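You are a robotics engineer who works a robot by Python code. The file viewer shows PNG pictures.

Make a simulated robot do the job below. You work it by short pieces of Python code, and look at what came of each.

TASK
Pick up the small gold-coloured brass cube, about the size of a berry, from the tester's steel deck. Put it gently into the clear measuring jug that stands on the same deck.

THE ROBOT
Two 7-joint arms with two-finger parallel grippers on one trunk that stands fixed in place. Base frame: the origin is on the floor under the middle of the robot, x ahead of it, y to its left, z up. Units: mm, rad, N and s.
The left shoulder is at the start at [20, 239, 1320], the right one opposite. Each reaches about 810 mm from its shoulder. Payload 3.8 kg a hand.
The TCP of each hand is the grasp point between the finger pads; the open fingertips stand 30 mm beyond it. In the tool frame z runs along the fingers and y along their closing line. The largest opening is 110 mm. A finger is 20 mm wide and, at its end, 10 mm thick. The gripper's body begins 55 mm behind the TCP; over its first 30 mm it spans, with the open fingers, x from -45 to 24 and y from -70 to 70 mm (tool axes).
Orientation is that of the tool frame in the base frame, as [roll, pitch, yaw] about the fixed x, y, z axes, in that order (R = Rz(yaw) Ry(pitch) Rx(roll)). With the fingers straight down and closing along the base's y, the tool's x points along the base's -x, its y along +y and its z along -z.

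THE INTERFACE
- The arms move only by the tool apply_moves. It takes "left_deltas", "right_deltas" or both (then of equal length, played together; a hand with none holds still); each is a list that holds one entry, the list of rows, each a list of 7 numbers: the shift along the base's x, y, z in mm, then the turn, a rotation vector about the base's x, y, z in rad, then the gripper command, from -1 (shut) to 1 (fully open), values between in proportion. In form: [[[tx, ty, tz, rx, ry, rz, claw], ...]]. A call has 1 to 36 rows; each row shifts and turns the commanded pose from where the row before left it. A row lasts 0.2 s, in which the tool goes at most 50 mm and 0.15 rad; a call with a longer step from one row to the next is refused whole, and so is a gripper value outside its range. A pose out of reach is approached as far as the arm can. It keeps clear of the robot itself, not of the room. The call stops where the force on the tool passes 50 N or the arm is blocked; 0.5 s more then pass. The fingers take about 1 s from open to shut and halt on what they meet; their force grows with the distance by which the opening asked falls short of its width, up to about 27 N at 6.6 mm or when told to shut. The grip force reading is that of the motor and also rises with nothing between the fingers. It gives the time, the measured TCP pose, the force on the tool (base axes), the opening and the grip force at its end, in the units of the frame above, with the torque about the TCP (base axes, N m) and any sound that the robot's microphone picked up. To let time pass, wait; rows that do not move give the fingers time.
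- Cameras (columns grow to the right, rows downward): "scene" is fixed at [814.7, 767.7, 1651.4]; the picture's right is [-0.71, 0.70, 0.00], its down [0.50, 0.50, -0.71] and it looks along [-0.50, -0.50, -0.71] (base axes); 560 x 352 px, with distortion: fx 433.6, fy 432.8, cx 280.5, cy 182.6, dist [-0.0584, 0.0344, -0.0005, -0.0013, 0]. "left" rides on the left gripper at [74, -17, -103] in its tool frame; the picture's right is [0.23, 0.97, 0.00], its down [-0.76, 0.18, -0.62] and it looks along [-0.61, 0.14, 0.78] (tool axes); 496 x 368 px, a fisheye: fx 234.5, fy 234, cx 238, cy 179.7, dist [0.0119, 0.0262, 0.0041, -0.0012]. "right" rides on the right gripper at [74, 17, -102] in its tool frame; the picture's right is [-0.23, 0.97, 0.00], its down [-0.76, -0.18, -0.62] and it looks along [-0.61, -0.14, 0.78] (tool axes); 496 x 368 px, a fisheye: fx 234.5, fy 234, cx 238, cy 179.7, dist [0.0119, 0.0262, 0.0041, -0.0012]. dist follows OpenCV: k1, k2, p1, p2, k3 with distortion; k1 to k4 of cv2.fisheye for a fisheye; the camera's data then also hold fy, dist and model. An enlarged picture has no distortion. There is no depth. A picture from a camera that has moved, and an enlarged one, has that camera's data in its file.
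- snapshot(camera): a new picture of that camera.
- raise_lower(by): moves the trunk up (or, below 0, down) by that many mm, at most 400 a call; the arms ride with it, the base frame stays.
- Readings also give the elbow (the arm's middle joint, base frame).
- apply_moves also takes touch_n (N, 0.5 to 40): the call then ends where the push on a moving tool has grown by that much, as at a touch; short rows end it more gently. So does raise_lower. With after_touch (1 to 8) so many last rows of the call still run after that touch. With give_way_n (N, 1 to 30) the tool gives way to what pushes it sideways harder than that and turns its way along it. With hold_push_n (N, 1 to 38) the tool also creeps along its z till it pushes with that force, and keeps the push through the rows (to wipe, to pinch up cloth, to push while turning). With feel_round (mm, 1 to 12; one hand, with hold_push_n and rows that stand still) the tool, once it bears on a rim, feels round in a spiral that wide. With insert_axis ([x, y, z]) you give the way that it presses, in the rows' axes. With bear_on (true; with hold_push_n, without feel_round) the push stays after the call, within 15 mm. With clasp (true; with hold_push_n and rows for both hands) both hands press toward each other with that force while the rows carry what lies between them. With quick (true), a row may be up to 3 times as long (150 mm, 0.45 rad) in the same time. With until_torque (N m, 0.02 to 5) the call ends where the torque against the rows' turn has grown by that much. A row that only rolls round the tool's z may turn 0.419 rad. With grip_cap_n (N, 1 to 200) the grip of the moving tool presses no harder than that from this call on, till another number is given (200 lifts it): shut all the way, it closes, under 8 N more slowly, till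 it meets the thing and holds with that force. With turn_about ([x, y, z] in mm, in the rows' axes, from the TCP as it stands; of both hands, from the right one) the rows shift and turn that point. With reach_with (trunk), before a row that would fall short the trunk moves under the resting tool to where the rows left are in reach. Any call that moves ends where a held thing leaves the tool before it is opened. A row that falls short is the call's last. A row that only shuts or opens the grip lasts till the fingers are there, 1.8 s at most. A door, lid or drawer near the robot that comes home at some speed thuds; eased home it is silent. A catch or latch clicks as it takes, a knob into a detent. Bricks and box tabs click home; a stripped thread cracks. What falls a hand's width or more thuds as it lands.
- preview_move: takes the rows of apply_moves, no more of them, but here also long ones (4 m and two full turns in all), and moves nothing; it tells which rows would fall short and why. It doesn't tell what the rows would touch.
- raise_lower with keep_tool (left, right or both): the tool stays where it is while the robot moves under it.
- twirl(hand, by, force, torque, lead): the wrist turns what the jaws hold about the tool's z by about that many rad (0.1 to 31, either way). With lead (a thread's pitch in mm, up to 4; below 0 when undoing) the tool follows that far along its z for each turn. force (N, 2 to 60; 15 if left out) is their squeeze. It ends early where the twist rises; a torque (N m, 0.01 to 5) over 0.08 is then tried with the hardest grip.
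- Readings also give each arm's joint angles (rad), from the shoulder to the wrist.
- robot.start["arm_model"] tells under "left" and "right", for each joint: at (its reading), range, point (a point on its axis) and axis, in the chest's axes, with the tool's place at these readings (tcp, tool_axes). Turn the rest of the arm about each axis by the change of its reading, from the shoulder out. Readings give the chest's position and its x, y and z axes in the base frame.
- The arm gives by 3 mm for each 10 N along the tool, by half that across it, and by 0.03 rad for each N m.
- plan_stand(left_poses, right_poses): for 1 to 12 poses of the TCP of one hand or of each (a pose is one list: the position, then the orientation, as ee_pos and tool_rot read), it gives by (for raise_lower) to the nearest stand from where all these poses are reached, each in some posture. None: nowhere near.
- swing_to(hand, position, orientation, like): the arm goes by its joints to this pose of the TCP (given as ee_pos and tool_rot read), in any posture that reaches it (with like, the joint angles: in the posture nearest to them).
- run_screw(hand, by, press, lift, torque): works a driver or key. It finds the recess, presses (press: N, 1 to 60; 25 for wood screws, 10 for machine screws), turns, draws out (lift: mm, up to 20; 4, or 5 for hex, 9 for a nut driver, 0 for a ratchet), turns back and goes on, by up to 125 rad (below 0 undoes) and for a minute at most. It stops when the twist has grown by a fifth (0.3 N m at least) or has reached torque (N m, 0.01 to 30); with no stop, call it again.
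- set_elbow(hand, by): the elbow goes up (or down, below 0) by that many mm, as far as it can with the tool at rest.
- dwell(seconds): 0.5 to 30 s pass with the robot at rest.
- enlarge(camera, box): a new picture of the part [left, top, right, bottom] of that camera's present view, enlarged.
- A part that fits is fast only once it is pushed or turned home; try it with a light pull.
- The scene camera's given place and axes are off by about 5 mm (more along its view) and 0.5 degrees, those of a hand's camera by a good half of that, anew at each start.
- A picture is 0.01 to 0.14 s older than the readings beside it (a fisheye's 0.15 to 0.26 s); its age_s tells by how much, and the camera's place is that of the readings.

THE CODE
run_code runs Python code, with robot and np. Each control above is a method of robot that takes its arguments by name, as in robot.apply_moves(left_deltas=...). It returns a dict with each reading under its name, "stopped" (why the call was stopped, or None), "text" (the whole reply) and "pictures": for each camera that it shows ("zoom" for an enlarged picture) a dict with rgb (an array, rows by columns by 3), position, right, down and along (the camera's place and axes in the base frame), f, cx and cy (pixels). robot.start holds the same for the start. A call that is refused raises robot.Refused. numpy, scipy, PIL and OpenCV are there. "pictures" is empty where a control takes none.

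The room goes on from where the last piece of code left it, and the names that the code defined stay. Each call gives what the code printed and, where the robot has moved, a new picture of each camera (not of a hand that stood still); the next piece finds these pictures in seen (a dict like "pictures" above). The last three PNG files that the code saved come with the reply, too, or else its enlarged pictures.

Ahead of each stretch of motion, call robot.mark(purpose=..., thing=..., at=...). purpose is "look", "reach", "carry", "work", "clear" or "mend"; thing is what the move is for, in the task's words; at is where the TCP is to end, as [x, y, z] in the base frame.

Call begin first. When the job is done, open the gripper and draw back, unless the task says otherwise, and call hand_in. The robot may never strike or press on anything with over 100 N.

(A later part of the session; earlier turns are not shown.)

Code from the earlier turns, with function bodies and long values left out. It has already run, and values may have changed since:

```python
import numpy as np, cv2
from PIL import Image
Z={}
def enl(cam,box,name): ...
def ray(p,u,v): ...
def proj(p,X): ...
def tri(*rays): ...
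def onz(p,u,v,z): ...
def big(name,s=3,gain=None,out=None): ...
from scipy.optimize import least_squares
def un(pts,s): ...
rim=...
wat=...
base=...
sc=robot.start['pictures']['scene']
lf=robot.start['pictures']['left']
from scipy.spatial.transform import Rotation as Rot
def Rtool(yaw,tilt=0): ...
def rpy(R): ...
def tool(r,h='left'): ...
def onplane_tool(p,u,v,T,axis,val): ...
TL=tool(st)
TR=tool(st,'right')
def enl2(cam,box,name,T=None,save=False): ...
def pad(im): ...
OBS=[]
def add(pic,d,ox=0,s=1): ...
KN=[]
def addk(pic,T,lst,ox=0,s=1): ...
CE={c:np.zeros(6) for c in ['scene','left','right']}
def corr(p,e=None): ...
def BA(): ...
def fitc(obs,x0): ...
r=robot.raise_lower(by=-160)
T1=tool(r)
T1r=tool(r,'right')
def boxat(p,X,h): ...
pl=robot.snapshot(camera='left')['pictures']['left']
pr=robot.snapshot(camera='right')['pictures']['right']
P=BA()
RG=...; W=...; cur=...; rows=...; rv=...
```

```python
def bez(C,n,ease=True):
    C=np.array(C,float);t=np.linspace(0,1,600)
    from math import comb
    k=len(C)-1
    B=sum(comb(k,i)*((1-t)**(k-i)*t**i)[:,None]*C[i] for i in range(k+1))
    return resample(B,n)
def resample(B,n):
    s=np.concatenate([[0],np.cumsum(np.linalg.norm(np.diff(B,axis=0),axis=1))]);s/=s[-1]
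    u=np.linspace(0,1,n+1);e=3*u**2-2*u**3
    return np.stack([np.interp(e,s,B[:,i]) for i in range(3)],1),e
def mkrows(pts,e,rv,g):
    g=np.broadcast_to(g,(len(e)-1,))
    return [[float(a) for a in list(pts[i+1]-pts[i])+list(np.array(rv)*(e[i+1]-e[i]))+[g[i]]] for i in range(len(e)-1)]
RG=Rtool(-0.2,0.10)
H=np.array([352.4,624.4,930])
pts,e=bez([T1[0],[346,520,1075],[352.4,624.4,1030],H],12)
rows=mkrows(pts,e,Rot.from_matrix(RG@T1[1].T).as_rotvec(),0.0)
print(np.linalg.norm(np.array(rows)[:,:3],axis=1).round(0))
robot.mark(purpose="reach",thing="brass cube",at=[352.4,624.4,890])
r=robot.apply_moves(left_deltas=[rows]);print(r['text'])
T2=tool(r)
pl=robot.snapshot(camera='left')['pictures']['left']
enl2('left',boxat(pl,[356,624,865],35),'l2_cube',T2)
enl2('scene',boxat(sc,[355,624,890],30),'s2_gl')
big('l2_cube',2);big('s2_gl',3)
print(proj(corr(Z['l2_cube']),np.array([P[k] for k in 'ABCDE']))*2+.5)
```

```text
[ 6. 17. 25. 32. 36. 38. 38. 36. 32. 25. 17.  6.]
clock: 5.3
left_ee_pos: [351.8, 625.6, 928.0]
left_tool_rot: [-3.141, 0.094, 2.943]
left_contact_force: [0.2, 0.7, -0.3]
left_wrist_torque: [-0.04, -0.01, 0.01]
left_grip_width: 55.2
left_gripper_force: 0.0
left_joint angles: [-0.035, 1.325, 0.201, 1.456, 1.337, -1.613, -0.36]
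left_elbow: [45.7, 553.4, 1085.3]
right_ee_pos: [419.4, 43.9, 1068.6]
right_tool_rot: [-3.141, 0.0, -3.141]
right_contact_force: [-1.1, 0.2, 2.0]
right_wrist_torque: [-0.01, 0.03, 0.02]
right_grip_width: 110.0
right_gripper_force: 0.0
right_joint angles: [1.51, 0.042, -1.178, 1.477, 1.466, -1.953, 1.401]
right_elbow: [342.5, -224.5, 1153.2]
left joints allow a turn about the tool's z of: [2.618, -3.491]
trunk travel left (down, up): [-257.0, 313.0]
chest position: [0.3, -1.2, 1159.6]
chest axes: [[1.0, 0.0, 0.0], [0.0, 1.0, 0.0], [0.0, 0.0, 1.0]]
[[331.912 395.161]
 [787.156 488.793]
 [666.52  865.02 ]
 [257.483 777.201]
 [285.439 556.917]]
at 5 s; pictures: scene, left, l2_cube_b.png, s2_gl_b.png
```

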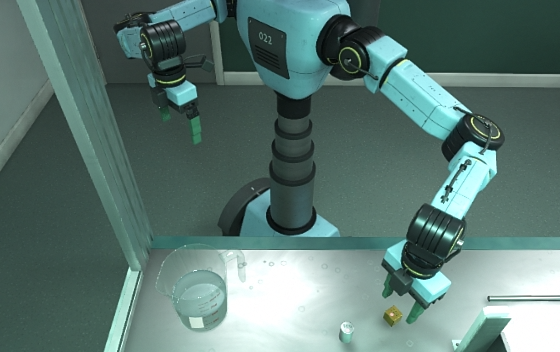

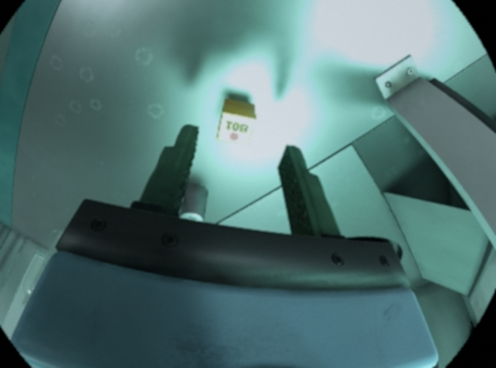

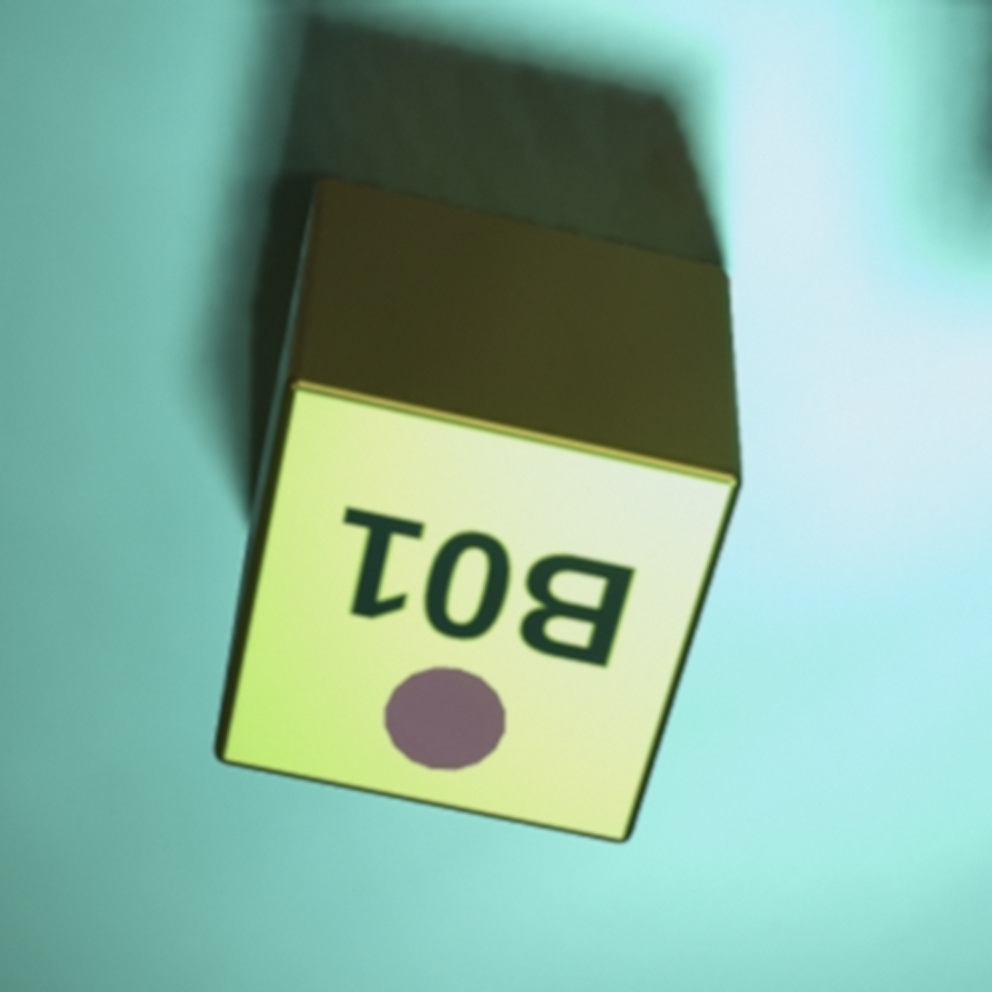

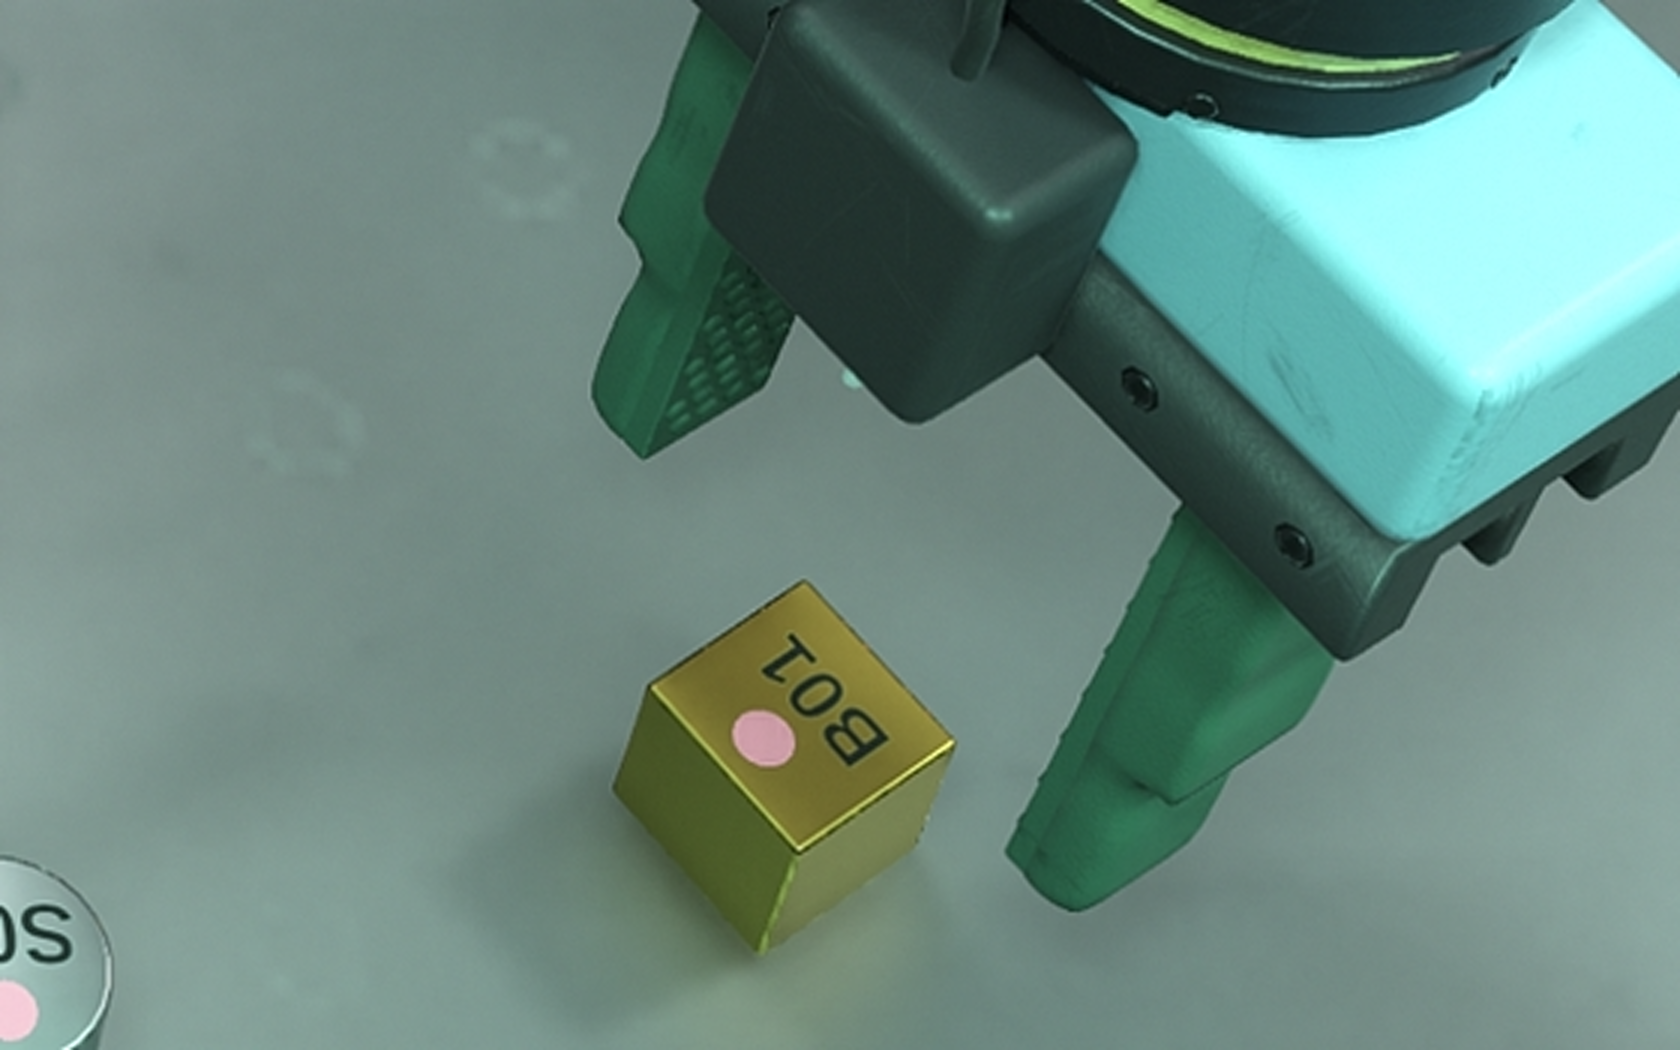

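```python
add('l2_cube',dict(A=(293,384),B=(740,480),C=(628,842),D=(217,760),dot=(445,718)),0,2)
add('s2_gl',dict(A=(805,579),B=(956,743),C=(797,852),D=(650,686),E=(612,790),dot=(764,738)),0,3)
addk('s2_gl',T2,[((-10,28.3,30),(1005,853)),((-10,-28.3,30),(644,460)),((10,-28.3,30),(767,385))],0,3)
P=BA()
for nm,o in [('rim',rim),('wat',wat),('base',base)]: print(nm,fitc(o,[620,345,900,55])[0])
Ct=np.mean([P[k] for k in 'ABCD'],0);print(Ct, T2[1].T@(Ct-T2[0]))
for k in 'ABCD': print(k,T2[1].T@(P[k]-T2[0]))
print(T2[1].T@(pl['position']-T2[0]),TL[1].T@(lf['position']-TL[0]),T1[1].T@(Z['l1_cube']['position']-T1[0]))
```

```text
scene [ 3.804 -2.211  4.646] [ 8.802 -3.638 -1.391]
left [ 0.29  -2.597  0.667] [ 6.96  -7.024 -0.764]
right [ 0.331 -0.444 -6.621] [ 2.867 -9.087 -0.314]
rms 0.39995555448383563 max 1.0829759519588655
A [340.5 611.8 871.4]
B [345.4 635.9 871. ]
C [369.3 631.1 871.6]
D [364.4 607.2 871.4]
E [364.4 607.1 847. ]
cd [455.3 584.  886.7]
dot [360.9 620.3 871.8]
m1 [643.1 390.3 968.1]
m2 [642.7 389.6 955. ]
m3 [642.1 388.8 941.4]
m4 [626.4 397.3 968.3]
rim [612.286 340.516 992.218  59.15 ]
wat [611.945 339.303 913.35   52.188]
base [611.671 340.097 847.831  50.585]
[354.885 621.52  871.361] [ 1.504 -3.357 56.75 ]
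A [ 13.592 -15.68   55.551]
B [13.665  8.843 55.96 ]
C [-10.664   8.9    57.648]
D [-10.578 -15.491  57.843]
[  74.762  -18.184 -101.655] [  72.724  -17.945 -102.535] [  73.021  -16.722 -102.956]
at 5 s; pictures: none, as the robot has not moved
```

```python
d=np.array([0.5,-3.0,-39.3])
pts,e=bez([[0,0,0],d*[1,1,.5],d],5)
rows=mkrows(pts,e,[0,0,0],[0,0,-0.1,-0.2,-0.2])+[[0,0,0,0,0,0,-1.0]]
robot.mark(purpose="reach",thing="brass cube",at=[352.4,622.4,889])
r=robot.apply_moves(left_deltas=[rows]);print(r['text'])
T3=tool(r)
pl=robot.snapshot(camera='left')['pictures']['left']
enl2('left',boxat(pl,[355,622,865],50),'l3_cube',T3)
enl2('scene',boxat(sc,[355,624,875],30),'s3_gl')
big('l3_cube',2);big('s3_gl',2)
```

```text
clock: 7.0
left_ee_pos: [353.0, 622.5, 888.7]
left_tool_rot: [-3.141, 0.094, 2.943]
left_contact_force: [-0.5, 0.2, 1.4]
left_wrist_torque: [-0.01, 0.02, 0.0]
left_grip_width: 24.3
left_gripper_force: 26.9
left_joint angles: [-0.03, 1.272, 0.14, 1.438, 1.292, -1.546, -0.367]
left_elbow: [46.6, 547.9, 1067.5]
right_ee_pos: [419.3, 43.9, 1068.6]
right_tool_rot: [-3.141, 0.0, -3.141]
right_contact_force: [0.1, 0.1, 0.3]
right_wrist_torque: [0.0, -0.02, -0.01]
right_grip_width: 110.0
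right_gripper_force: 0.1
right_joint angles: [1.51, 0.042, -1.178, 1.477, 1.466, -1.953, 1.401]
right_elbow: [342.5, -224.5, 1153.2]
left joints allow a turn about the tool's z of: [2.618, -3.665]
trunk travel left (down, up): [-257.0, 313.0]
chest position: [0.3, -1.3, 1159.6]
chest axes: [[1.0, 0.0, 0.0], [0.0, 1.0, 0.0], [0.0, 0.0, 1.0]]
at 7 s; pictures: scene, left, l3_cube_b.png, s3_gl_b.png
```

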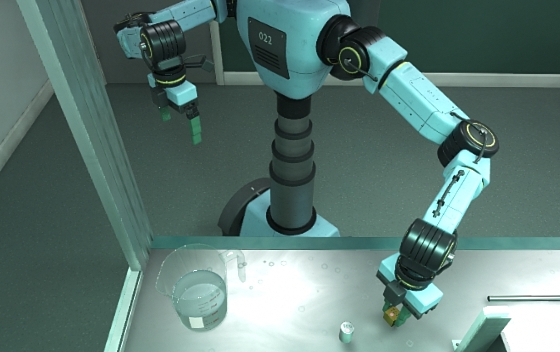

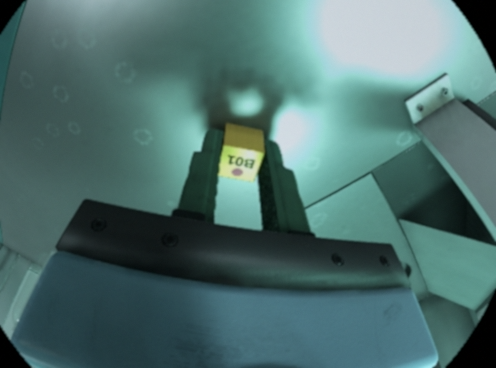

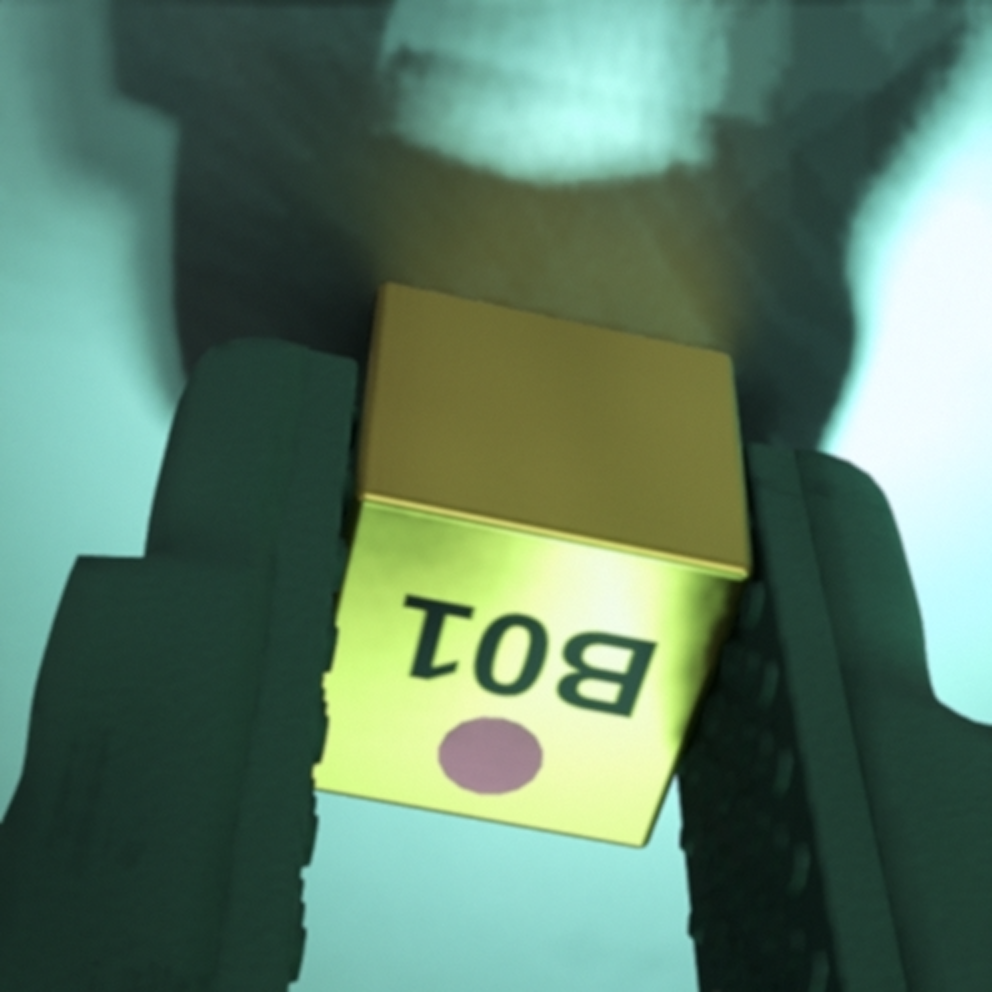

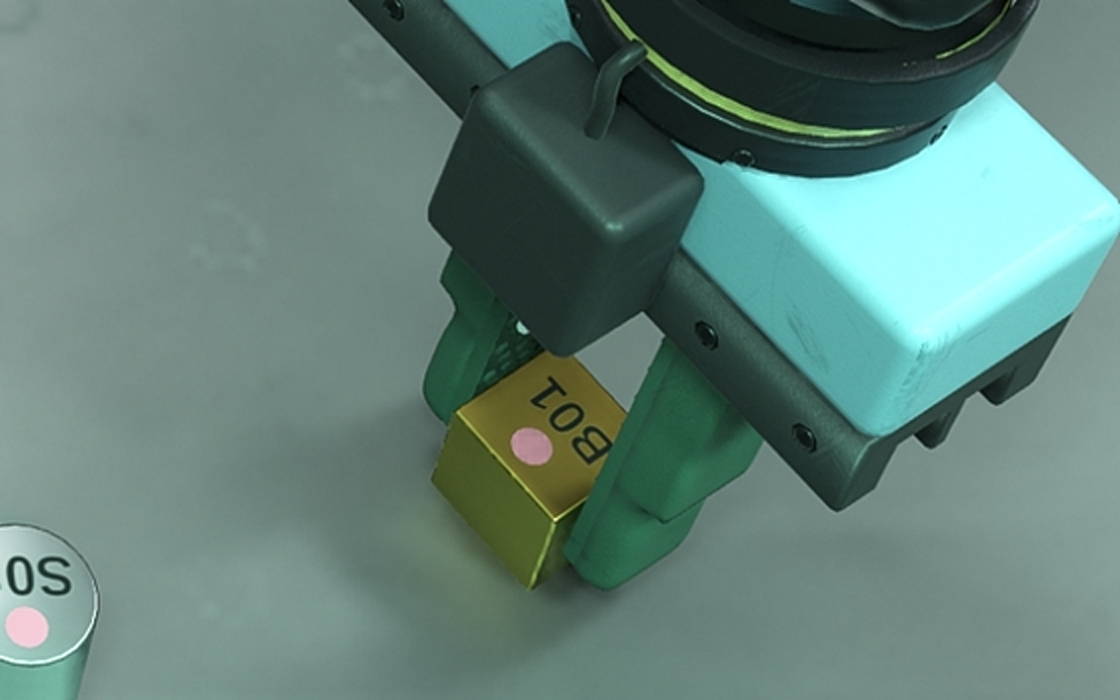

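```python
J=np.array([612.2,340.2])
G=np.array([610,340.6,1052])
pts,e=bez([T3[0],T3[0]+[0,0,190],[500,460,1110],[606,345,1105],G],18)
rows=mkrows(pts,e,[0,0,0],-1.0)
ok=True
for p_,row in zip(pts[1:],rows):
    dist=np.hypot(*(p_[:2]-J));print(p_.round(0),round(dist),round(p_[2]-42-993),round(np.linalg.norm(row[:3])))
    if 25<dist<140 and p_[2]-42-993<20: ok=False
t=robot.preview_move(left_deltas=[rows+[[0,0,-108,0,0,0,-1]]])['text'];print(t,ok)
if ok and t.startswith('every row'):
    robot.mark(purpose="carry",thing="brass cube",at=[610,340.6,945])
    r=robot.apply_moves(left_deltas=[rows]);print(r['text'])
    T4=tool(r)
    pl=robot.snapshot(camera='left')['pictures']['left']
    enl2('left',boxat(pl,[612,340,975],105),'l4_jug',T4)
    enl2('scene',[135,195,275,340],'s4_jug')
    big('l4_jug',2.5,3);big('s4_jug',3,2)
```

```text
[353. 622. 893.] 383 -142 4
[353. 622. 906.] 383 -129 13
[355. 620. 926.] 380 -109 20
[360. 615. 951.] 373 -84 26
[369. 605. 979.] 360 -56 31
[ 383.  589. 1008.] 338 -27 35
[ 403.  568. 1033.] 309 -2 39
[ 426.  542. 1054.] 274 19 41
[ 452.  513. 1070.] 236 35 42
[ 479.  484. 1081.] 196 46 42
[ 506.  454. 1088.] 156 53 41
[ 532.  426. 1091.] 117 56 39
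[ 556.  400. 1090.] 82 55 35
[ 577.  377. 1086.] 51 51 31
[ 594.  358. 1078.] 26 43 26
[ 605.  346. 1067.] 9 32 20
[ 609.  341. 1056.] 3 21 13
[ 610.  341. 1052.] 2 17 4
every row is in reach True
clock: 9.2
left_ee_pos: [434.4, 532.4, 1061.8]
left_tool_rot: [-3.14, 0.098, 2.943]
left_contact_force: [0.2, 0.3, -0.3]
left_wrist_torque: [-0.02, 0.01, 0.01]
left_grip_width: 0.0
left_gripper_force: 20.3
left_joint angles: [1.072, 1.197, -0.578, 1.449, 1.316, -1.96, -0.096]
left_elbow: [148.0, 530.6, 1120.9]
right_ee_pos: [419.0, 44.1, 1068.6]
right_tool_rot: [-3.141, 0.0, -3.141]
right_contact_force: [-0.7, -0.3, 0.4]
right_wrist_torque: [-0.01, -0.02, 0.02]
right_grip_width: 110.0
right_gripper_force: 0.1
right_joint angles: [1.51, 0.042, -1.178, 1.477, 1.466, -1.953, 1.401]
right_elbow: [343.8, -226.0, 1148.8]
left joints allow a turn about the tool's z of: [2.793, -2.967]
trunk travel left (down, up): [-257.0, 313.0]
chest position: [-0.0, -0.9, 1159.4]
chest axes: [[1.0, -0.0001, 0.0003], [0.0001, 1.0, -0.0004], [-0.0003, 0.0004, 1.0]]
heard: thud
stopped in row 9 (left hand): the held thing left the tool; the commanded pose is now the measured one
at 9 s; pictures: scene, left, l4_jug_b.png, s4_jug_b.png
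```

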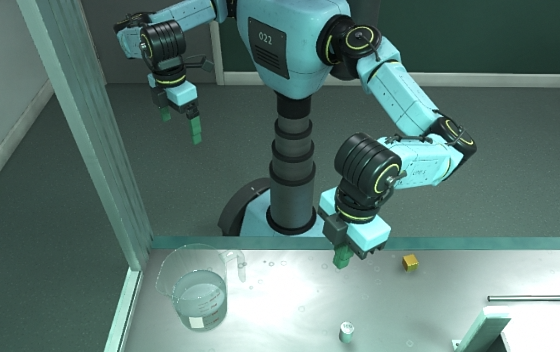

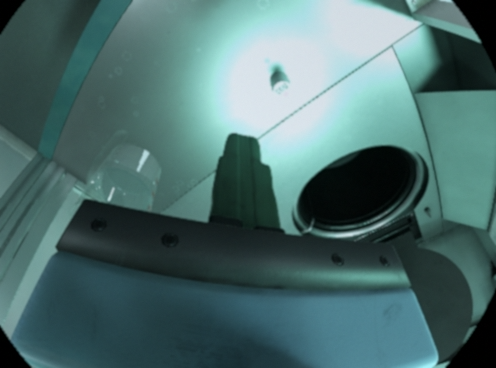

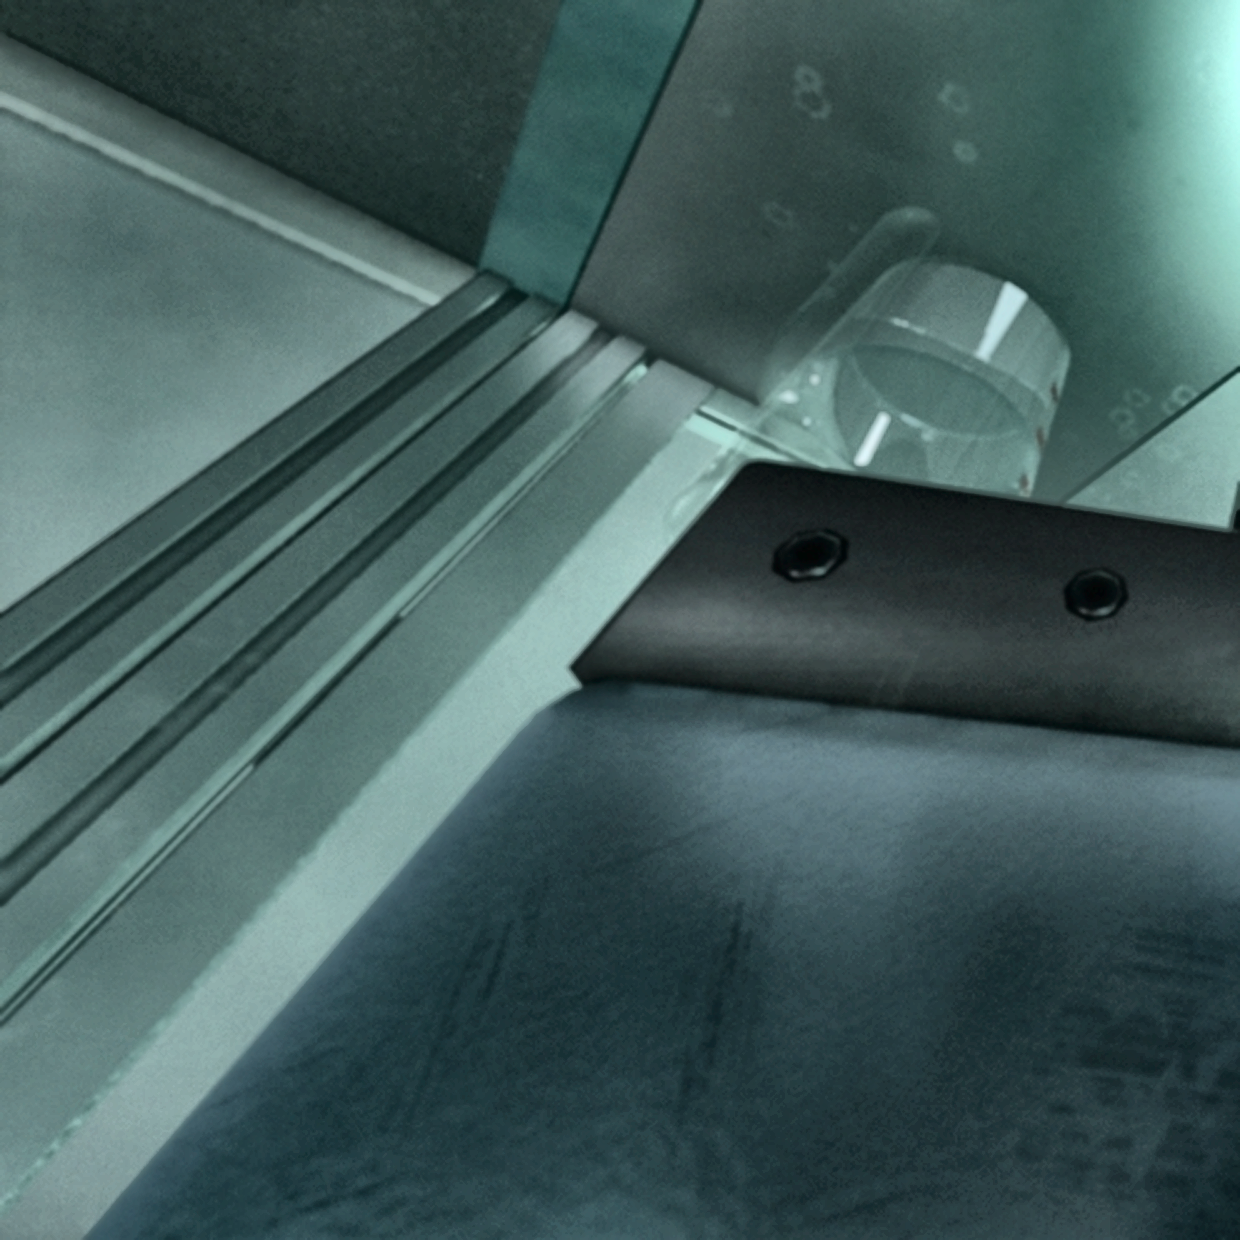

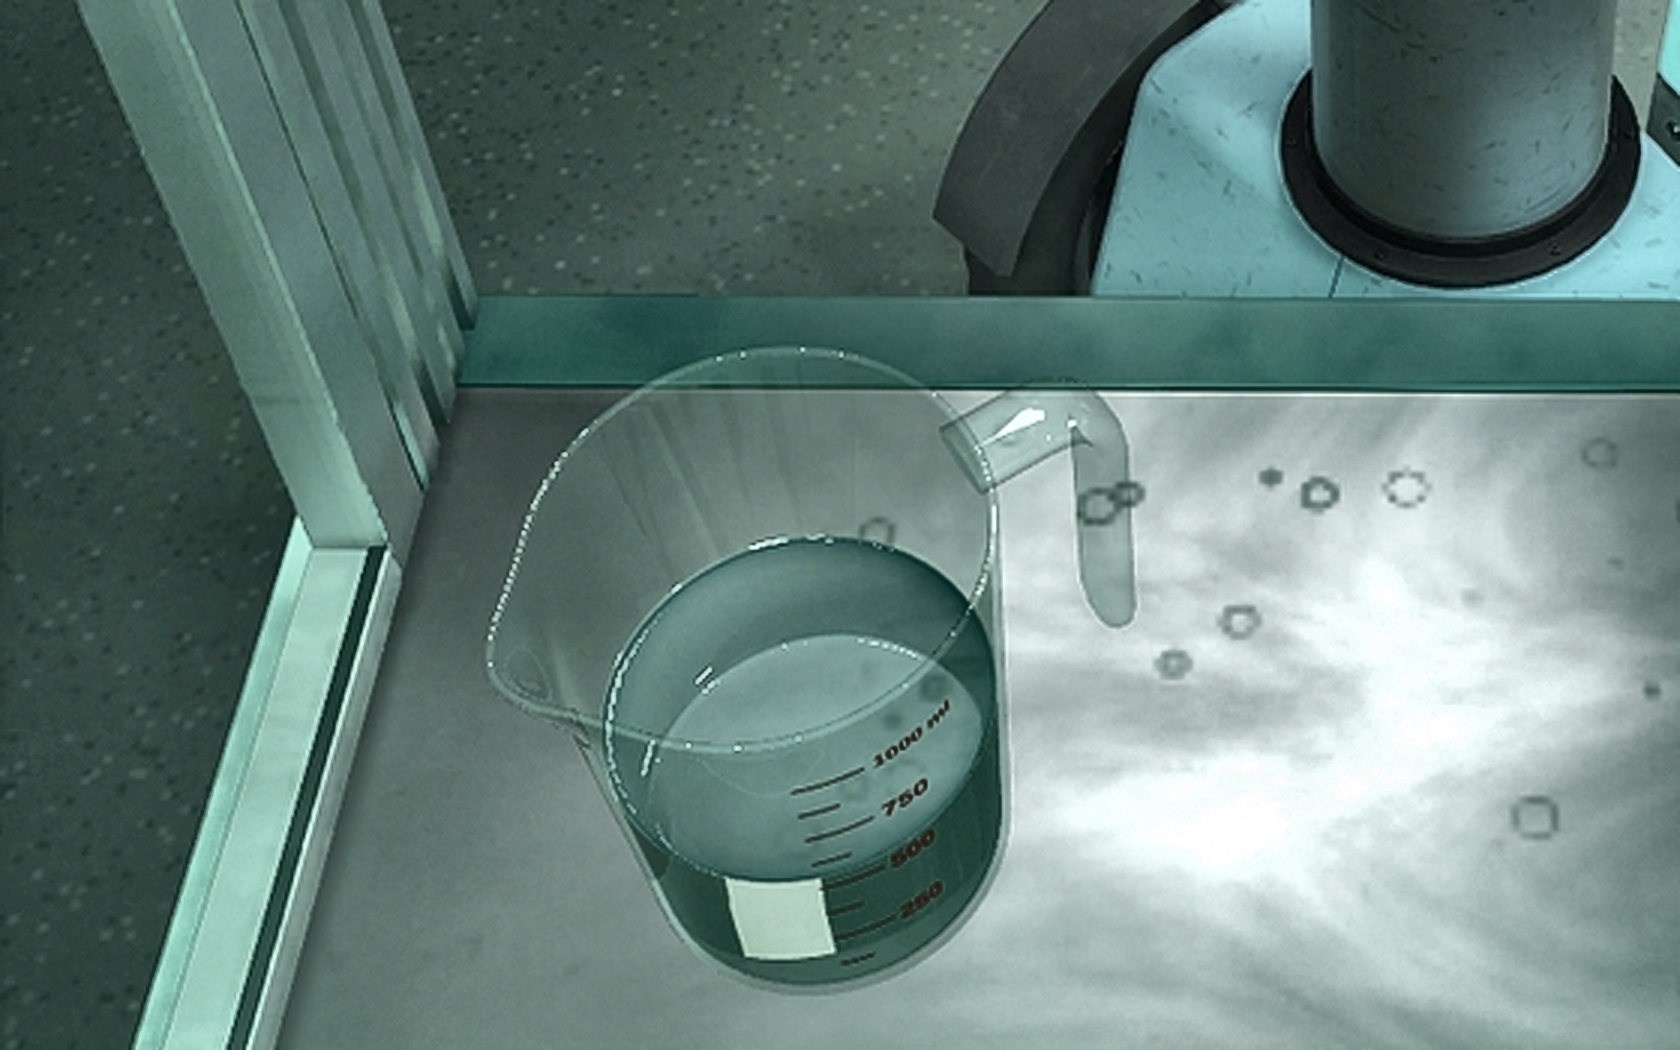

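```python
enl2('scene',[385,243,435,283],'s5_cube')
enl2('scene',[325,315,370,348],'s5_cyl')
enl2('left',boxat(pl,P['cd'],24),'l4_cyl',T4)
enl2('scene',[310,225,380,280],'s5_gl')
Image.fromarray(np.hstack([pad(Z[n]['rgb']) for n in ['l4_cyl','s5_gl','s5_cyl']])).save('a.png')
big('s5_cube',3)
print(proj(corr(Z['l4_cyl']),P['cd']))
```

```text
[[250.95  301.495]]
at 9 s; pictures: a.png, s5_cube_b.png
```

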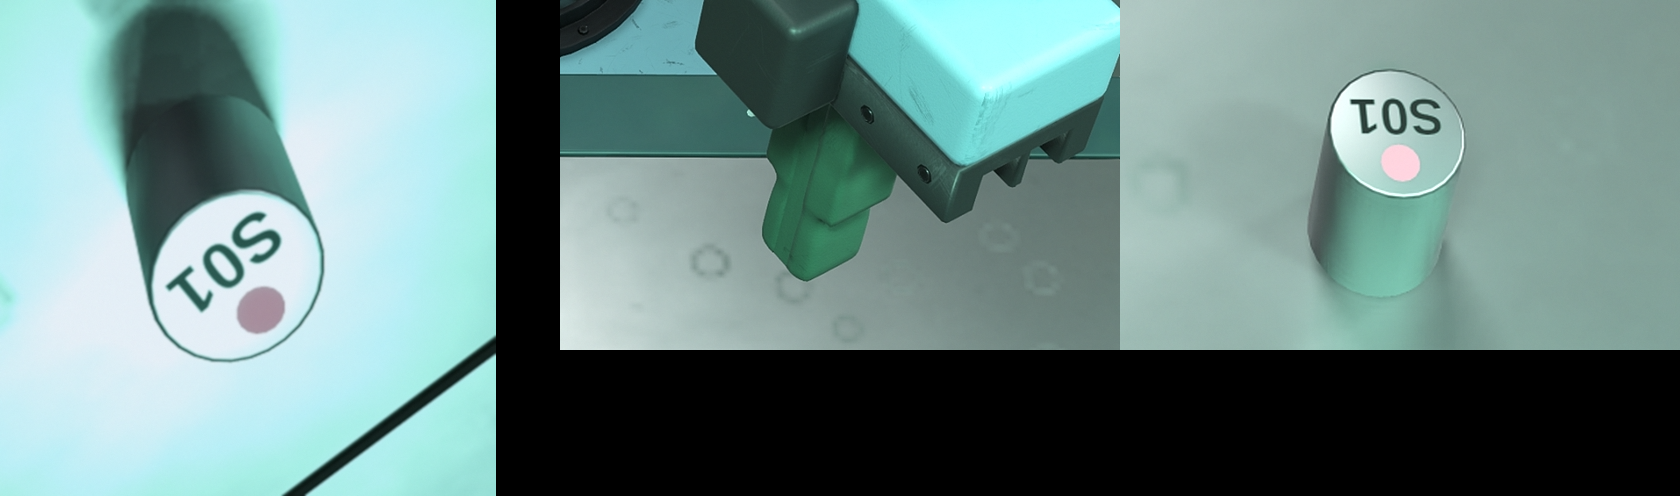

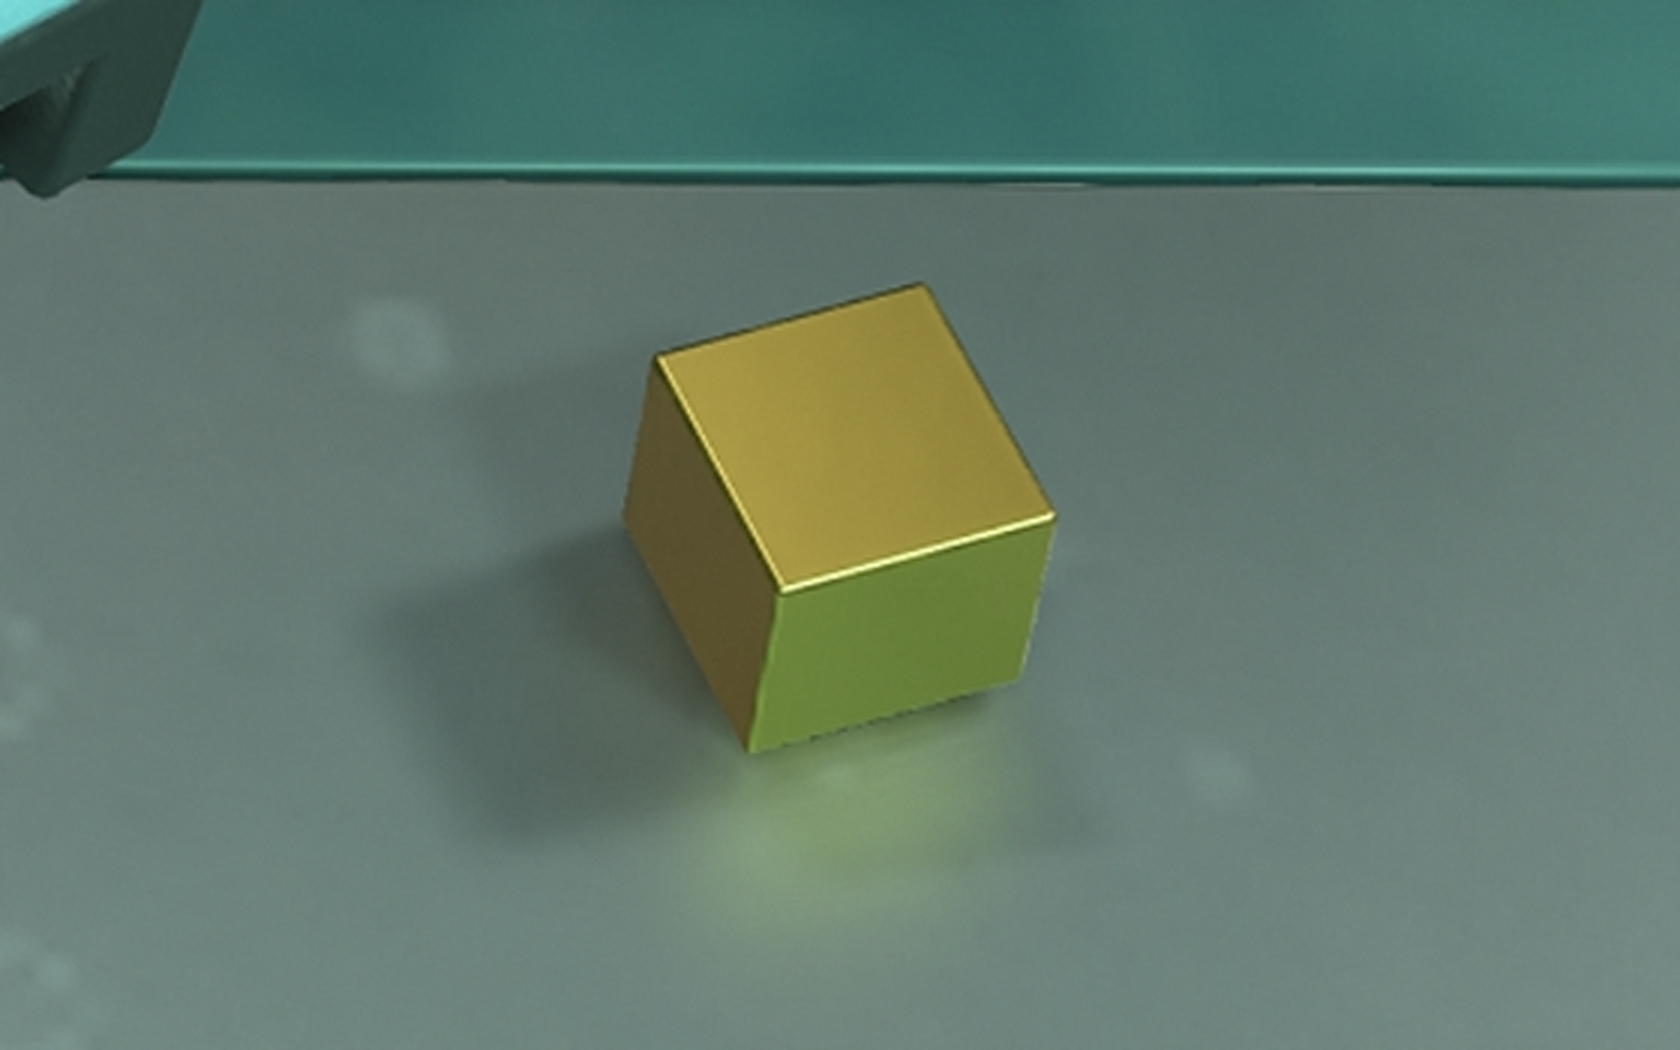

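```python
add('l4_cyl',dict(cd=(261,310)))
P=BA()
for nm,o in [('rim',rim),('wat',wat),('base',base)]: print(nm,fitc(o,[620,345,900,55])[0])
zt=np.mean([P[k][2] for k in 'ABCD'])
q=corr(Z['s5_cube'])
Cn=np.array([onz(q,u,v,zt) for u,v in un([(925,281),(1057,517),(781,594),(655,354)],3)])
print(Cn,Cn.mean(0))
for i in range(4):
    d=Cn[(i+1)%4]-Cn[i];print(np.linalg.norm(d),np.degrees(np.arctan2(d[1],d[0])))
print('sill',onz(q,200,60,zt-25),onz(q,400,61,zt-25))
```

```text
scene [ 3.844 -2.027  4.509] [ 8.983 -3.663 -1.56 ]
left [ 0.145 -2.739  0.571] [ 5.953 -6.278 -1.526]
right [ 0.297 -0.193 -6.586] [ 1.983 -8.089 -0.912]
rms 0.4557984689246722 max 1.8424035893703916
A [340.6 611.9 871.5]
B [345.3 635.9 871.1]
C [369.3 631.2 871.7]
D [364.4 607.3 871.6]
E [364.4 607.2 847.1]
cd [455.6 584.6 887.2]
dot [360.9 620.4 871.9]
m1 [643.3 390.6 968.5]
m2 [642.9 389.9 955.4]
m3 [642.3 389.1 941.9]
m4 [626.6 397.6 968.7]
rim [612.49  340.85  992.608  59.156]
wat [612.164 339.637 913.82   52.18 ]
base [611.893 340.43  848.253  50.518]
[[205.302 567.804 871.484]
 [218.036 589.032 871.484]
 [241.03  577.22  871.484]
 [228.084 556.021 871.484]] [223.113 572.519 871.484]
24.75469922573586 59.042510913849355
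25.851334297367053 -27.189088880115413
24.839452414511715 -121.41442145495779
25.64824995041241 152.65283426424693
sill [197.155 535.24  846.484] [159.49  572.641 846.484]
at 9 s; pictures: none, as the robot has not moved
```

```python
r=robot.dwell(seconds=0.5);print(r['clock'],r.get('heard'),r['left_ee_pos'])
enl2('scene',[385,243,435,283],'s6_cube')
big('s6_cube',3)
```

```text
9.8 None [434.7, 532.1, 1061.7]
at 10 s; pictures: scene, s6_cube_b.png
```

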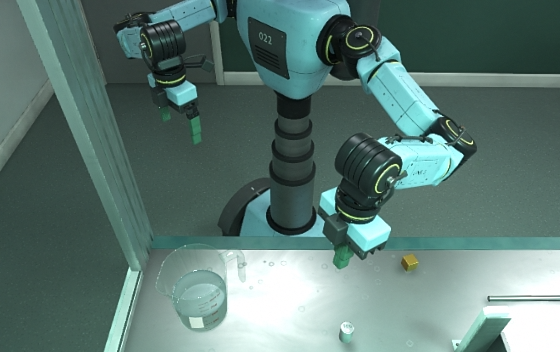

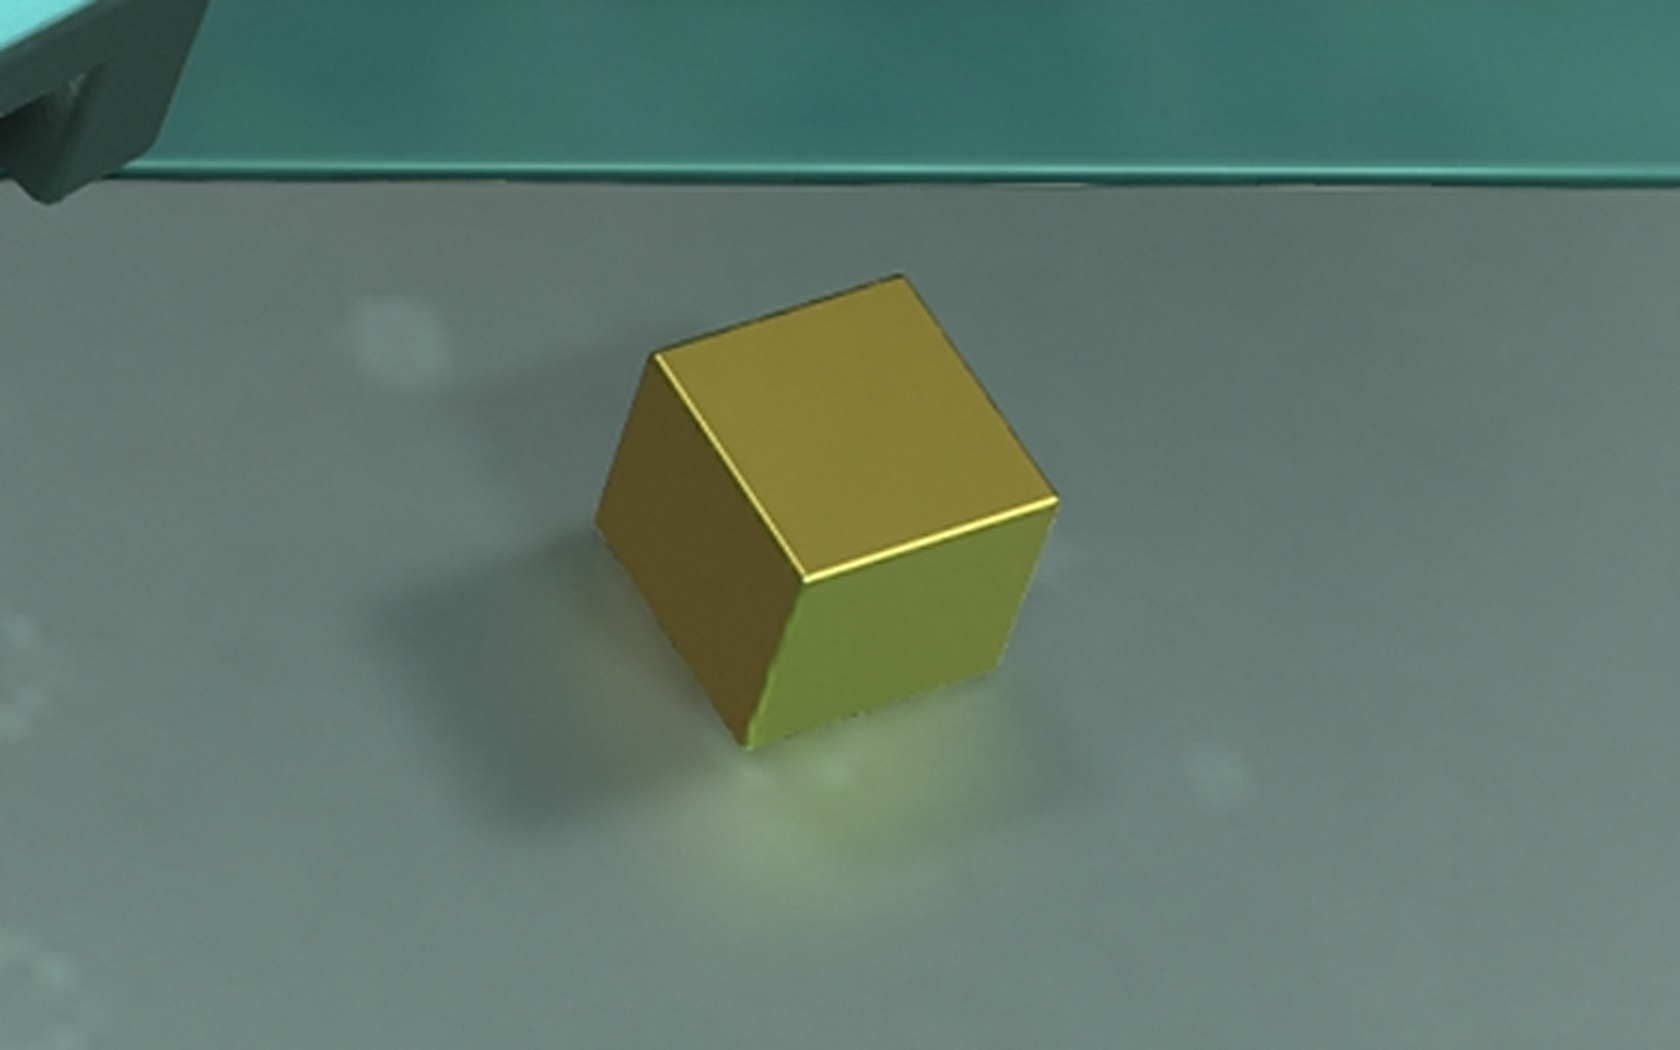

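```python
T5=tool(r)
q=corr(Z['s6_cube'])
Cn=np.array([onz(q,u,v,zt) for u,v in un([(903,272),(1060,499),(805,583),(652,353)],3)])
C2=Cn.mean(0);print(C2)
an=[]
for i in range(4):
    d=Cn[(i+1)%4]-Cn[i];a=np.degrees(np.arctan2(d[1],d[0]));an.append((a+45)%90-45);print(np.linalg.norm(d),a)
yaw=np.radians(np.mean(an));print(yaw)
RG2=Rtool(yaw,0.10);RJ=Rtool(-0.2,0.10)
G2=C2-[0,0,20]-30*RG2[:,2]+[0.8,-0.5,0];print(G2)
H2=G2+[0,0,45]
pts,e=bez([T5[0],[330,555,1045],H2+[0,0,80],H2],11)
rowsA=mkrows(pts,e,Rot.from_matrix(RG2@T5[1].T).as_rotvec(),0.0)
pts,e=bez([G2,G2+[0,0,190],[450,440,1110],[606,345,1105],G],22)
rowsB=mkrows(pts,e,Rot.from_matrix(RJ@RG2.T).as_rotvec(),-1.0)
print(np.linalg.norm(np.array(rowsA)[:,:3],axis=1).round(0),np.linalg.norm(np.array(rowsB)[:,:3],axis=1).round(0))
print(robot.preview_move(left_deltas=[rowsA+[[0,0,-45,0,0,0,0]]+rowsB+[[0,0,-108,0,0,0,-1]]])['text'])
```

```text
[222.249 571.989 871.484]
24.577156932254344 64.8109041261903
24.596604667074136 -24.515889748221355
24.57189201879118 -115.2980604935503
24.549940388942805 155.49778201241992
-0.4341736204166724
[220.332 572.749 881.335]
[ 6. 18. 26. 33. 36. 38. 36. 33. 26. 18.  6.] [ 3. 10. 16. 21. 25. 29. 32. 35. 37. 38. 39. 39. 38. 37. 35. 32. 29. 25.
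 21. 15. 10.  3.]
every row is in reach
at 10 s; pictures: scene
```

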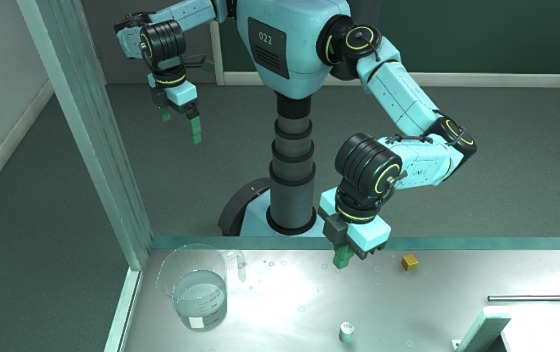

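```python
robot.mark(purpose="mend",thing="brass cube",at=[float(a) for a in G2])
r=robot.apply_moves(left_deltas=[rowsA]);print(r['text'])
T6=tool(r)
pl=robot.snapshot(camera='left')['pictures']['left']
enl2('left',boxat(pl,C2-[0,0,6],35),'l6_cube',T6)
enl2('scene',boxat(sc,C2+[0,0,15],28),'s6_gl')
big('l6_cube',2);big('s6_gl',3)
print(proj(corr(Z['l6_cube']),Cn)*2+.5)
print(proj(corr(Z['s6_gl']),np.array([T6[0]+T6[1]@x for x in [(-10,28.3,30),(-10,-28.3,30),(10,-28.3,30)]]))*3+1)
```

```text
clock: 12.4
left_ee_pos: [219.3, 574.3, 927.4]
left_tool_rot: [3.141, 0.098, 2.709]
left_contact_force: [0.1, 0.0, -0.6]
left_wrist_torque: [-0.03, 0.02, -0.02]
left_grip_width: 54.9
left_gripper_force: 0.0
left_joint angles: [0.806, 2.042, -1.264, 1.976, 1.787, -1.004, -0.513]
left_elbow: [-61.7, 538.7, 1251.2]
right_ee_pos: [419.4, 43.8, 1068.6]
right_tool_rot: [-3.141, 0.0, -3.141]
right_contact_force: [-0.4, 0.1, 0.3]
right_wrist_torque: [0.0, -0.03, 0.0]
right_grip_width: 110.0
right_gripper_force: 0.1
right_joint angles: [1.51, 0.042, -1.178, 1.477, 1.466, -1.953, 1.401]
right_elbow: [342.1, -222.9, 1151.2]
left joints allow a turn about the tool's z of: [2.443, -4.189]
trunk travel left (down, up): [-257.0, 313.0]
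chest position: [0.3, -1.3, 1159.4]
chest axes: [[1.0, 0.0, 0.0], [0.0, 1.0, 0.0], [0.0, 0.0, 1.0]]
[[336.564 391.208]
 [790.877 496.471]
 [670.06  866.898]
 [256.871 778.214]]
[[951.976 798.794]
 [686.92  418.138]
 [831.226 382.689]]
at 12 s; pictures: scene, left, l6_cube_b.png, s6_gl_b.png
```

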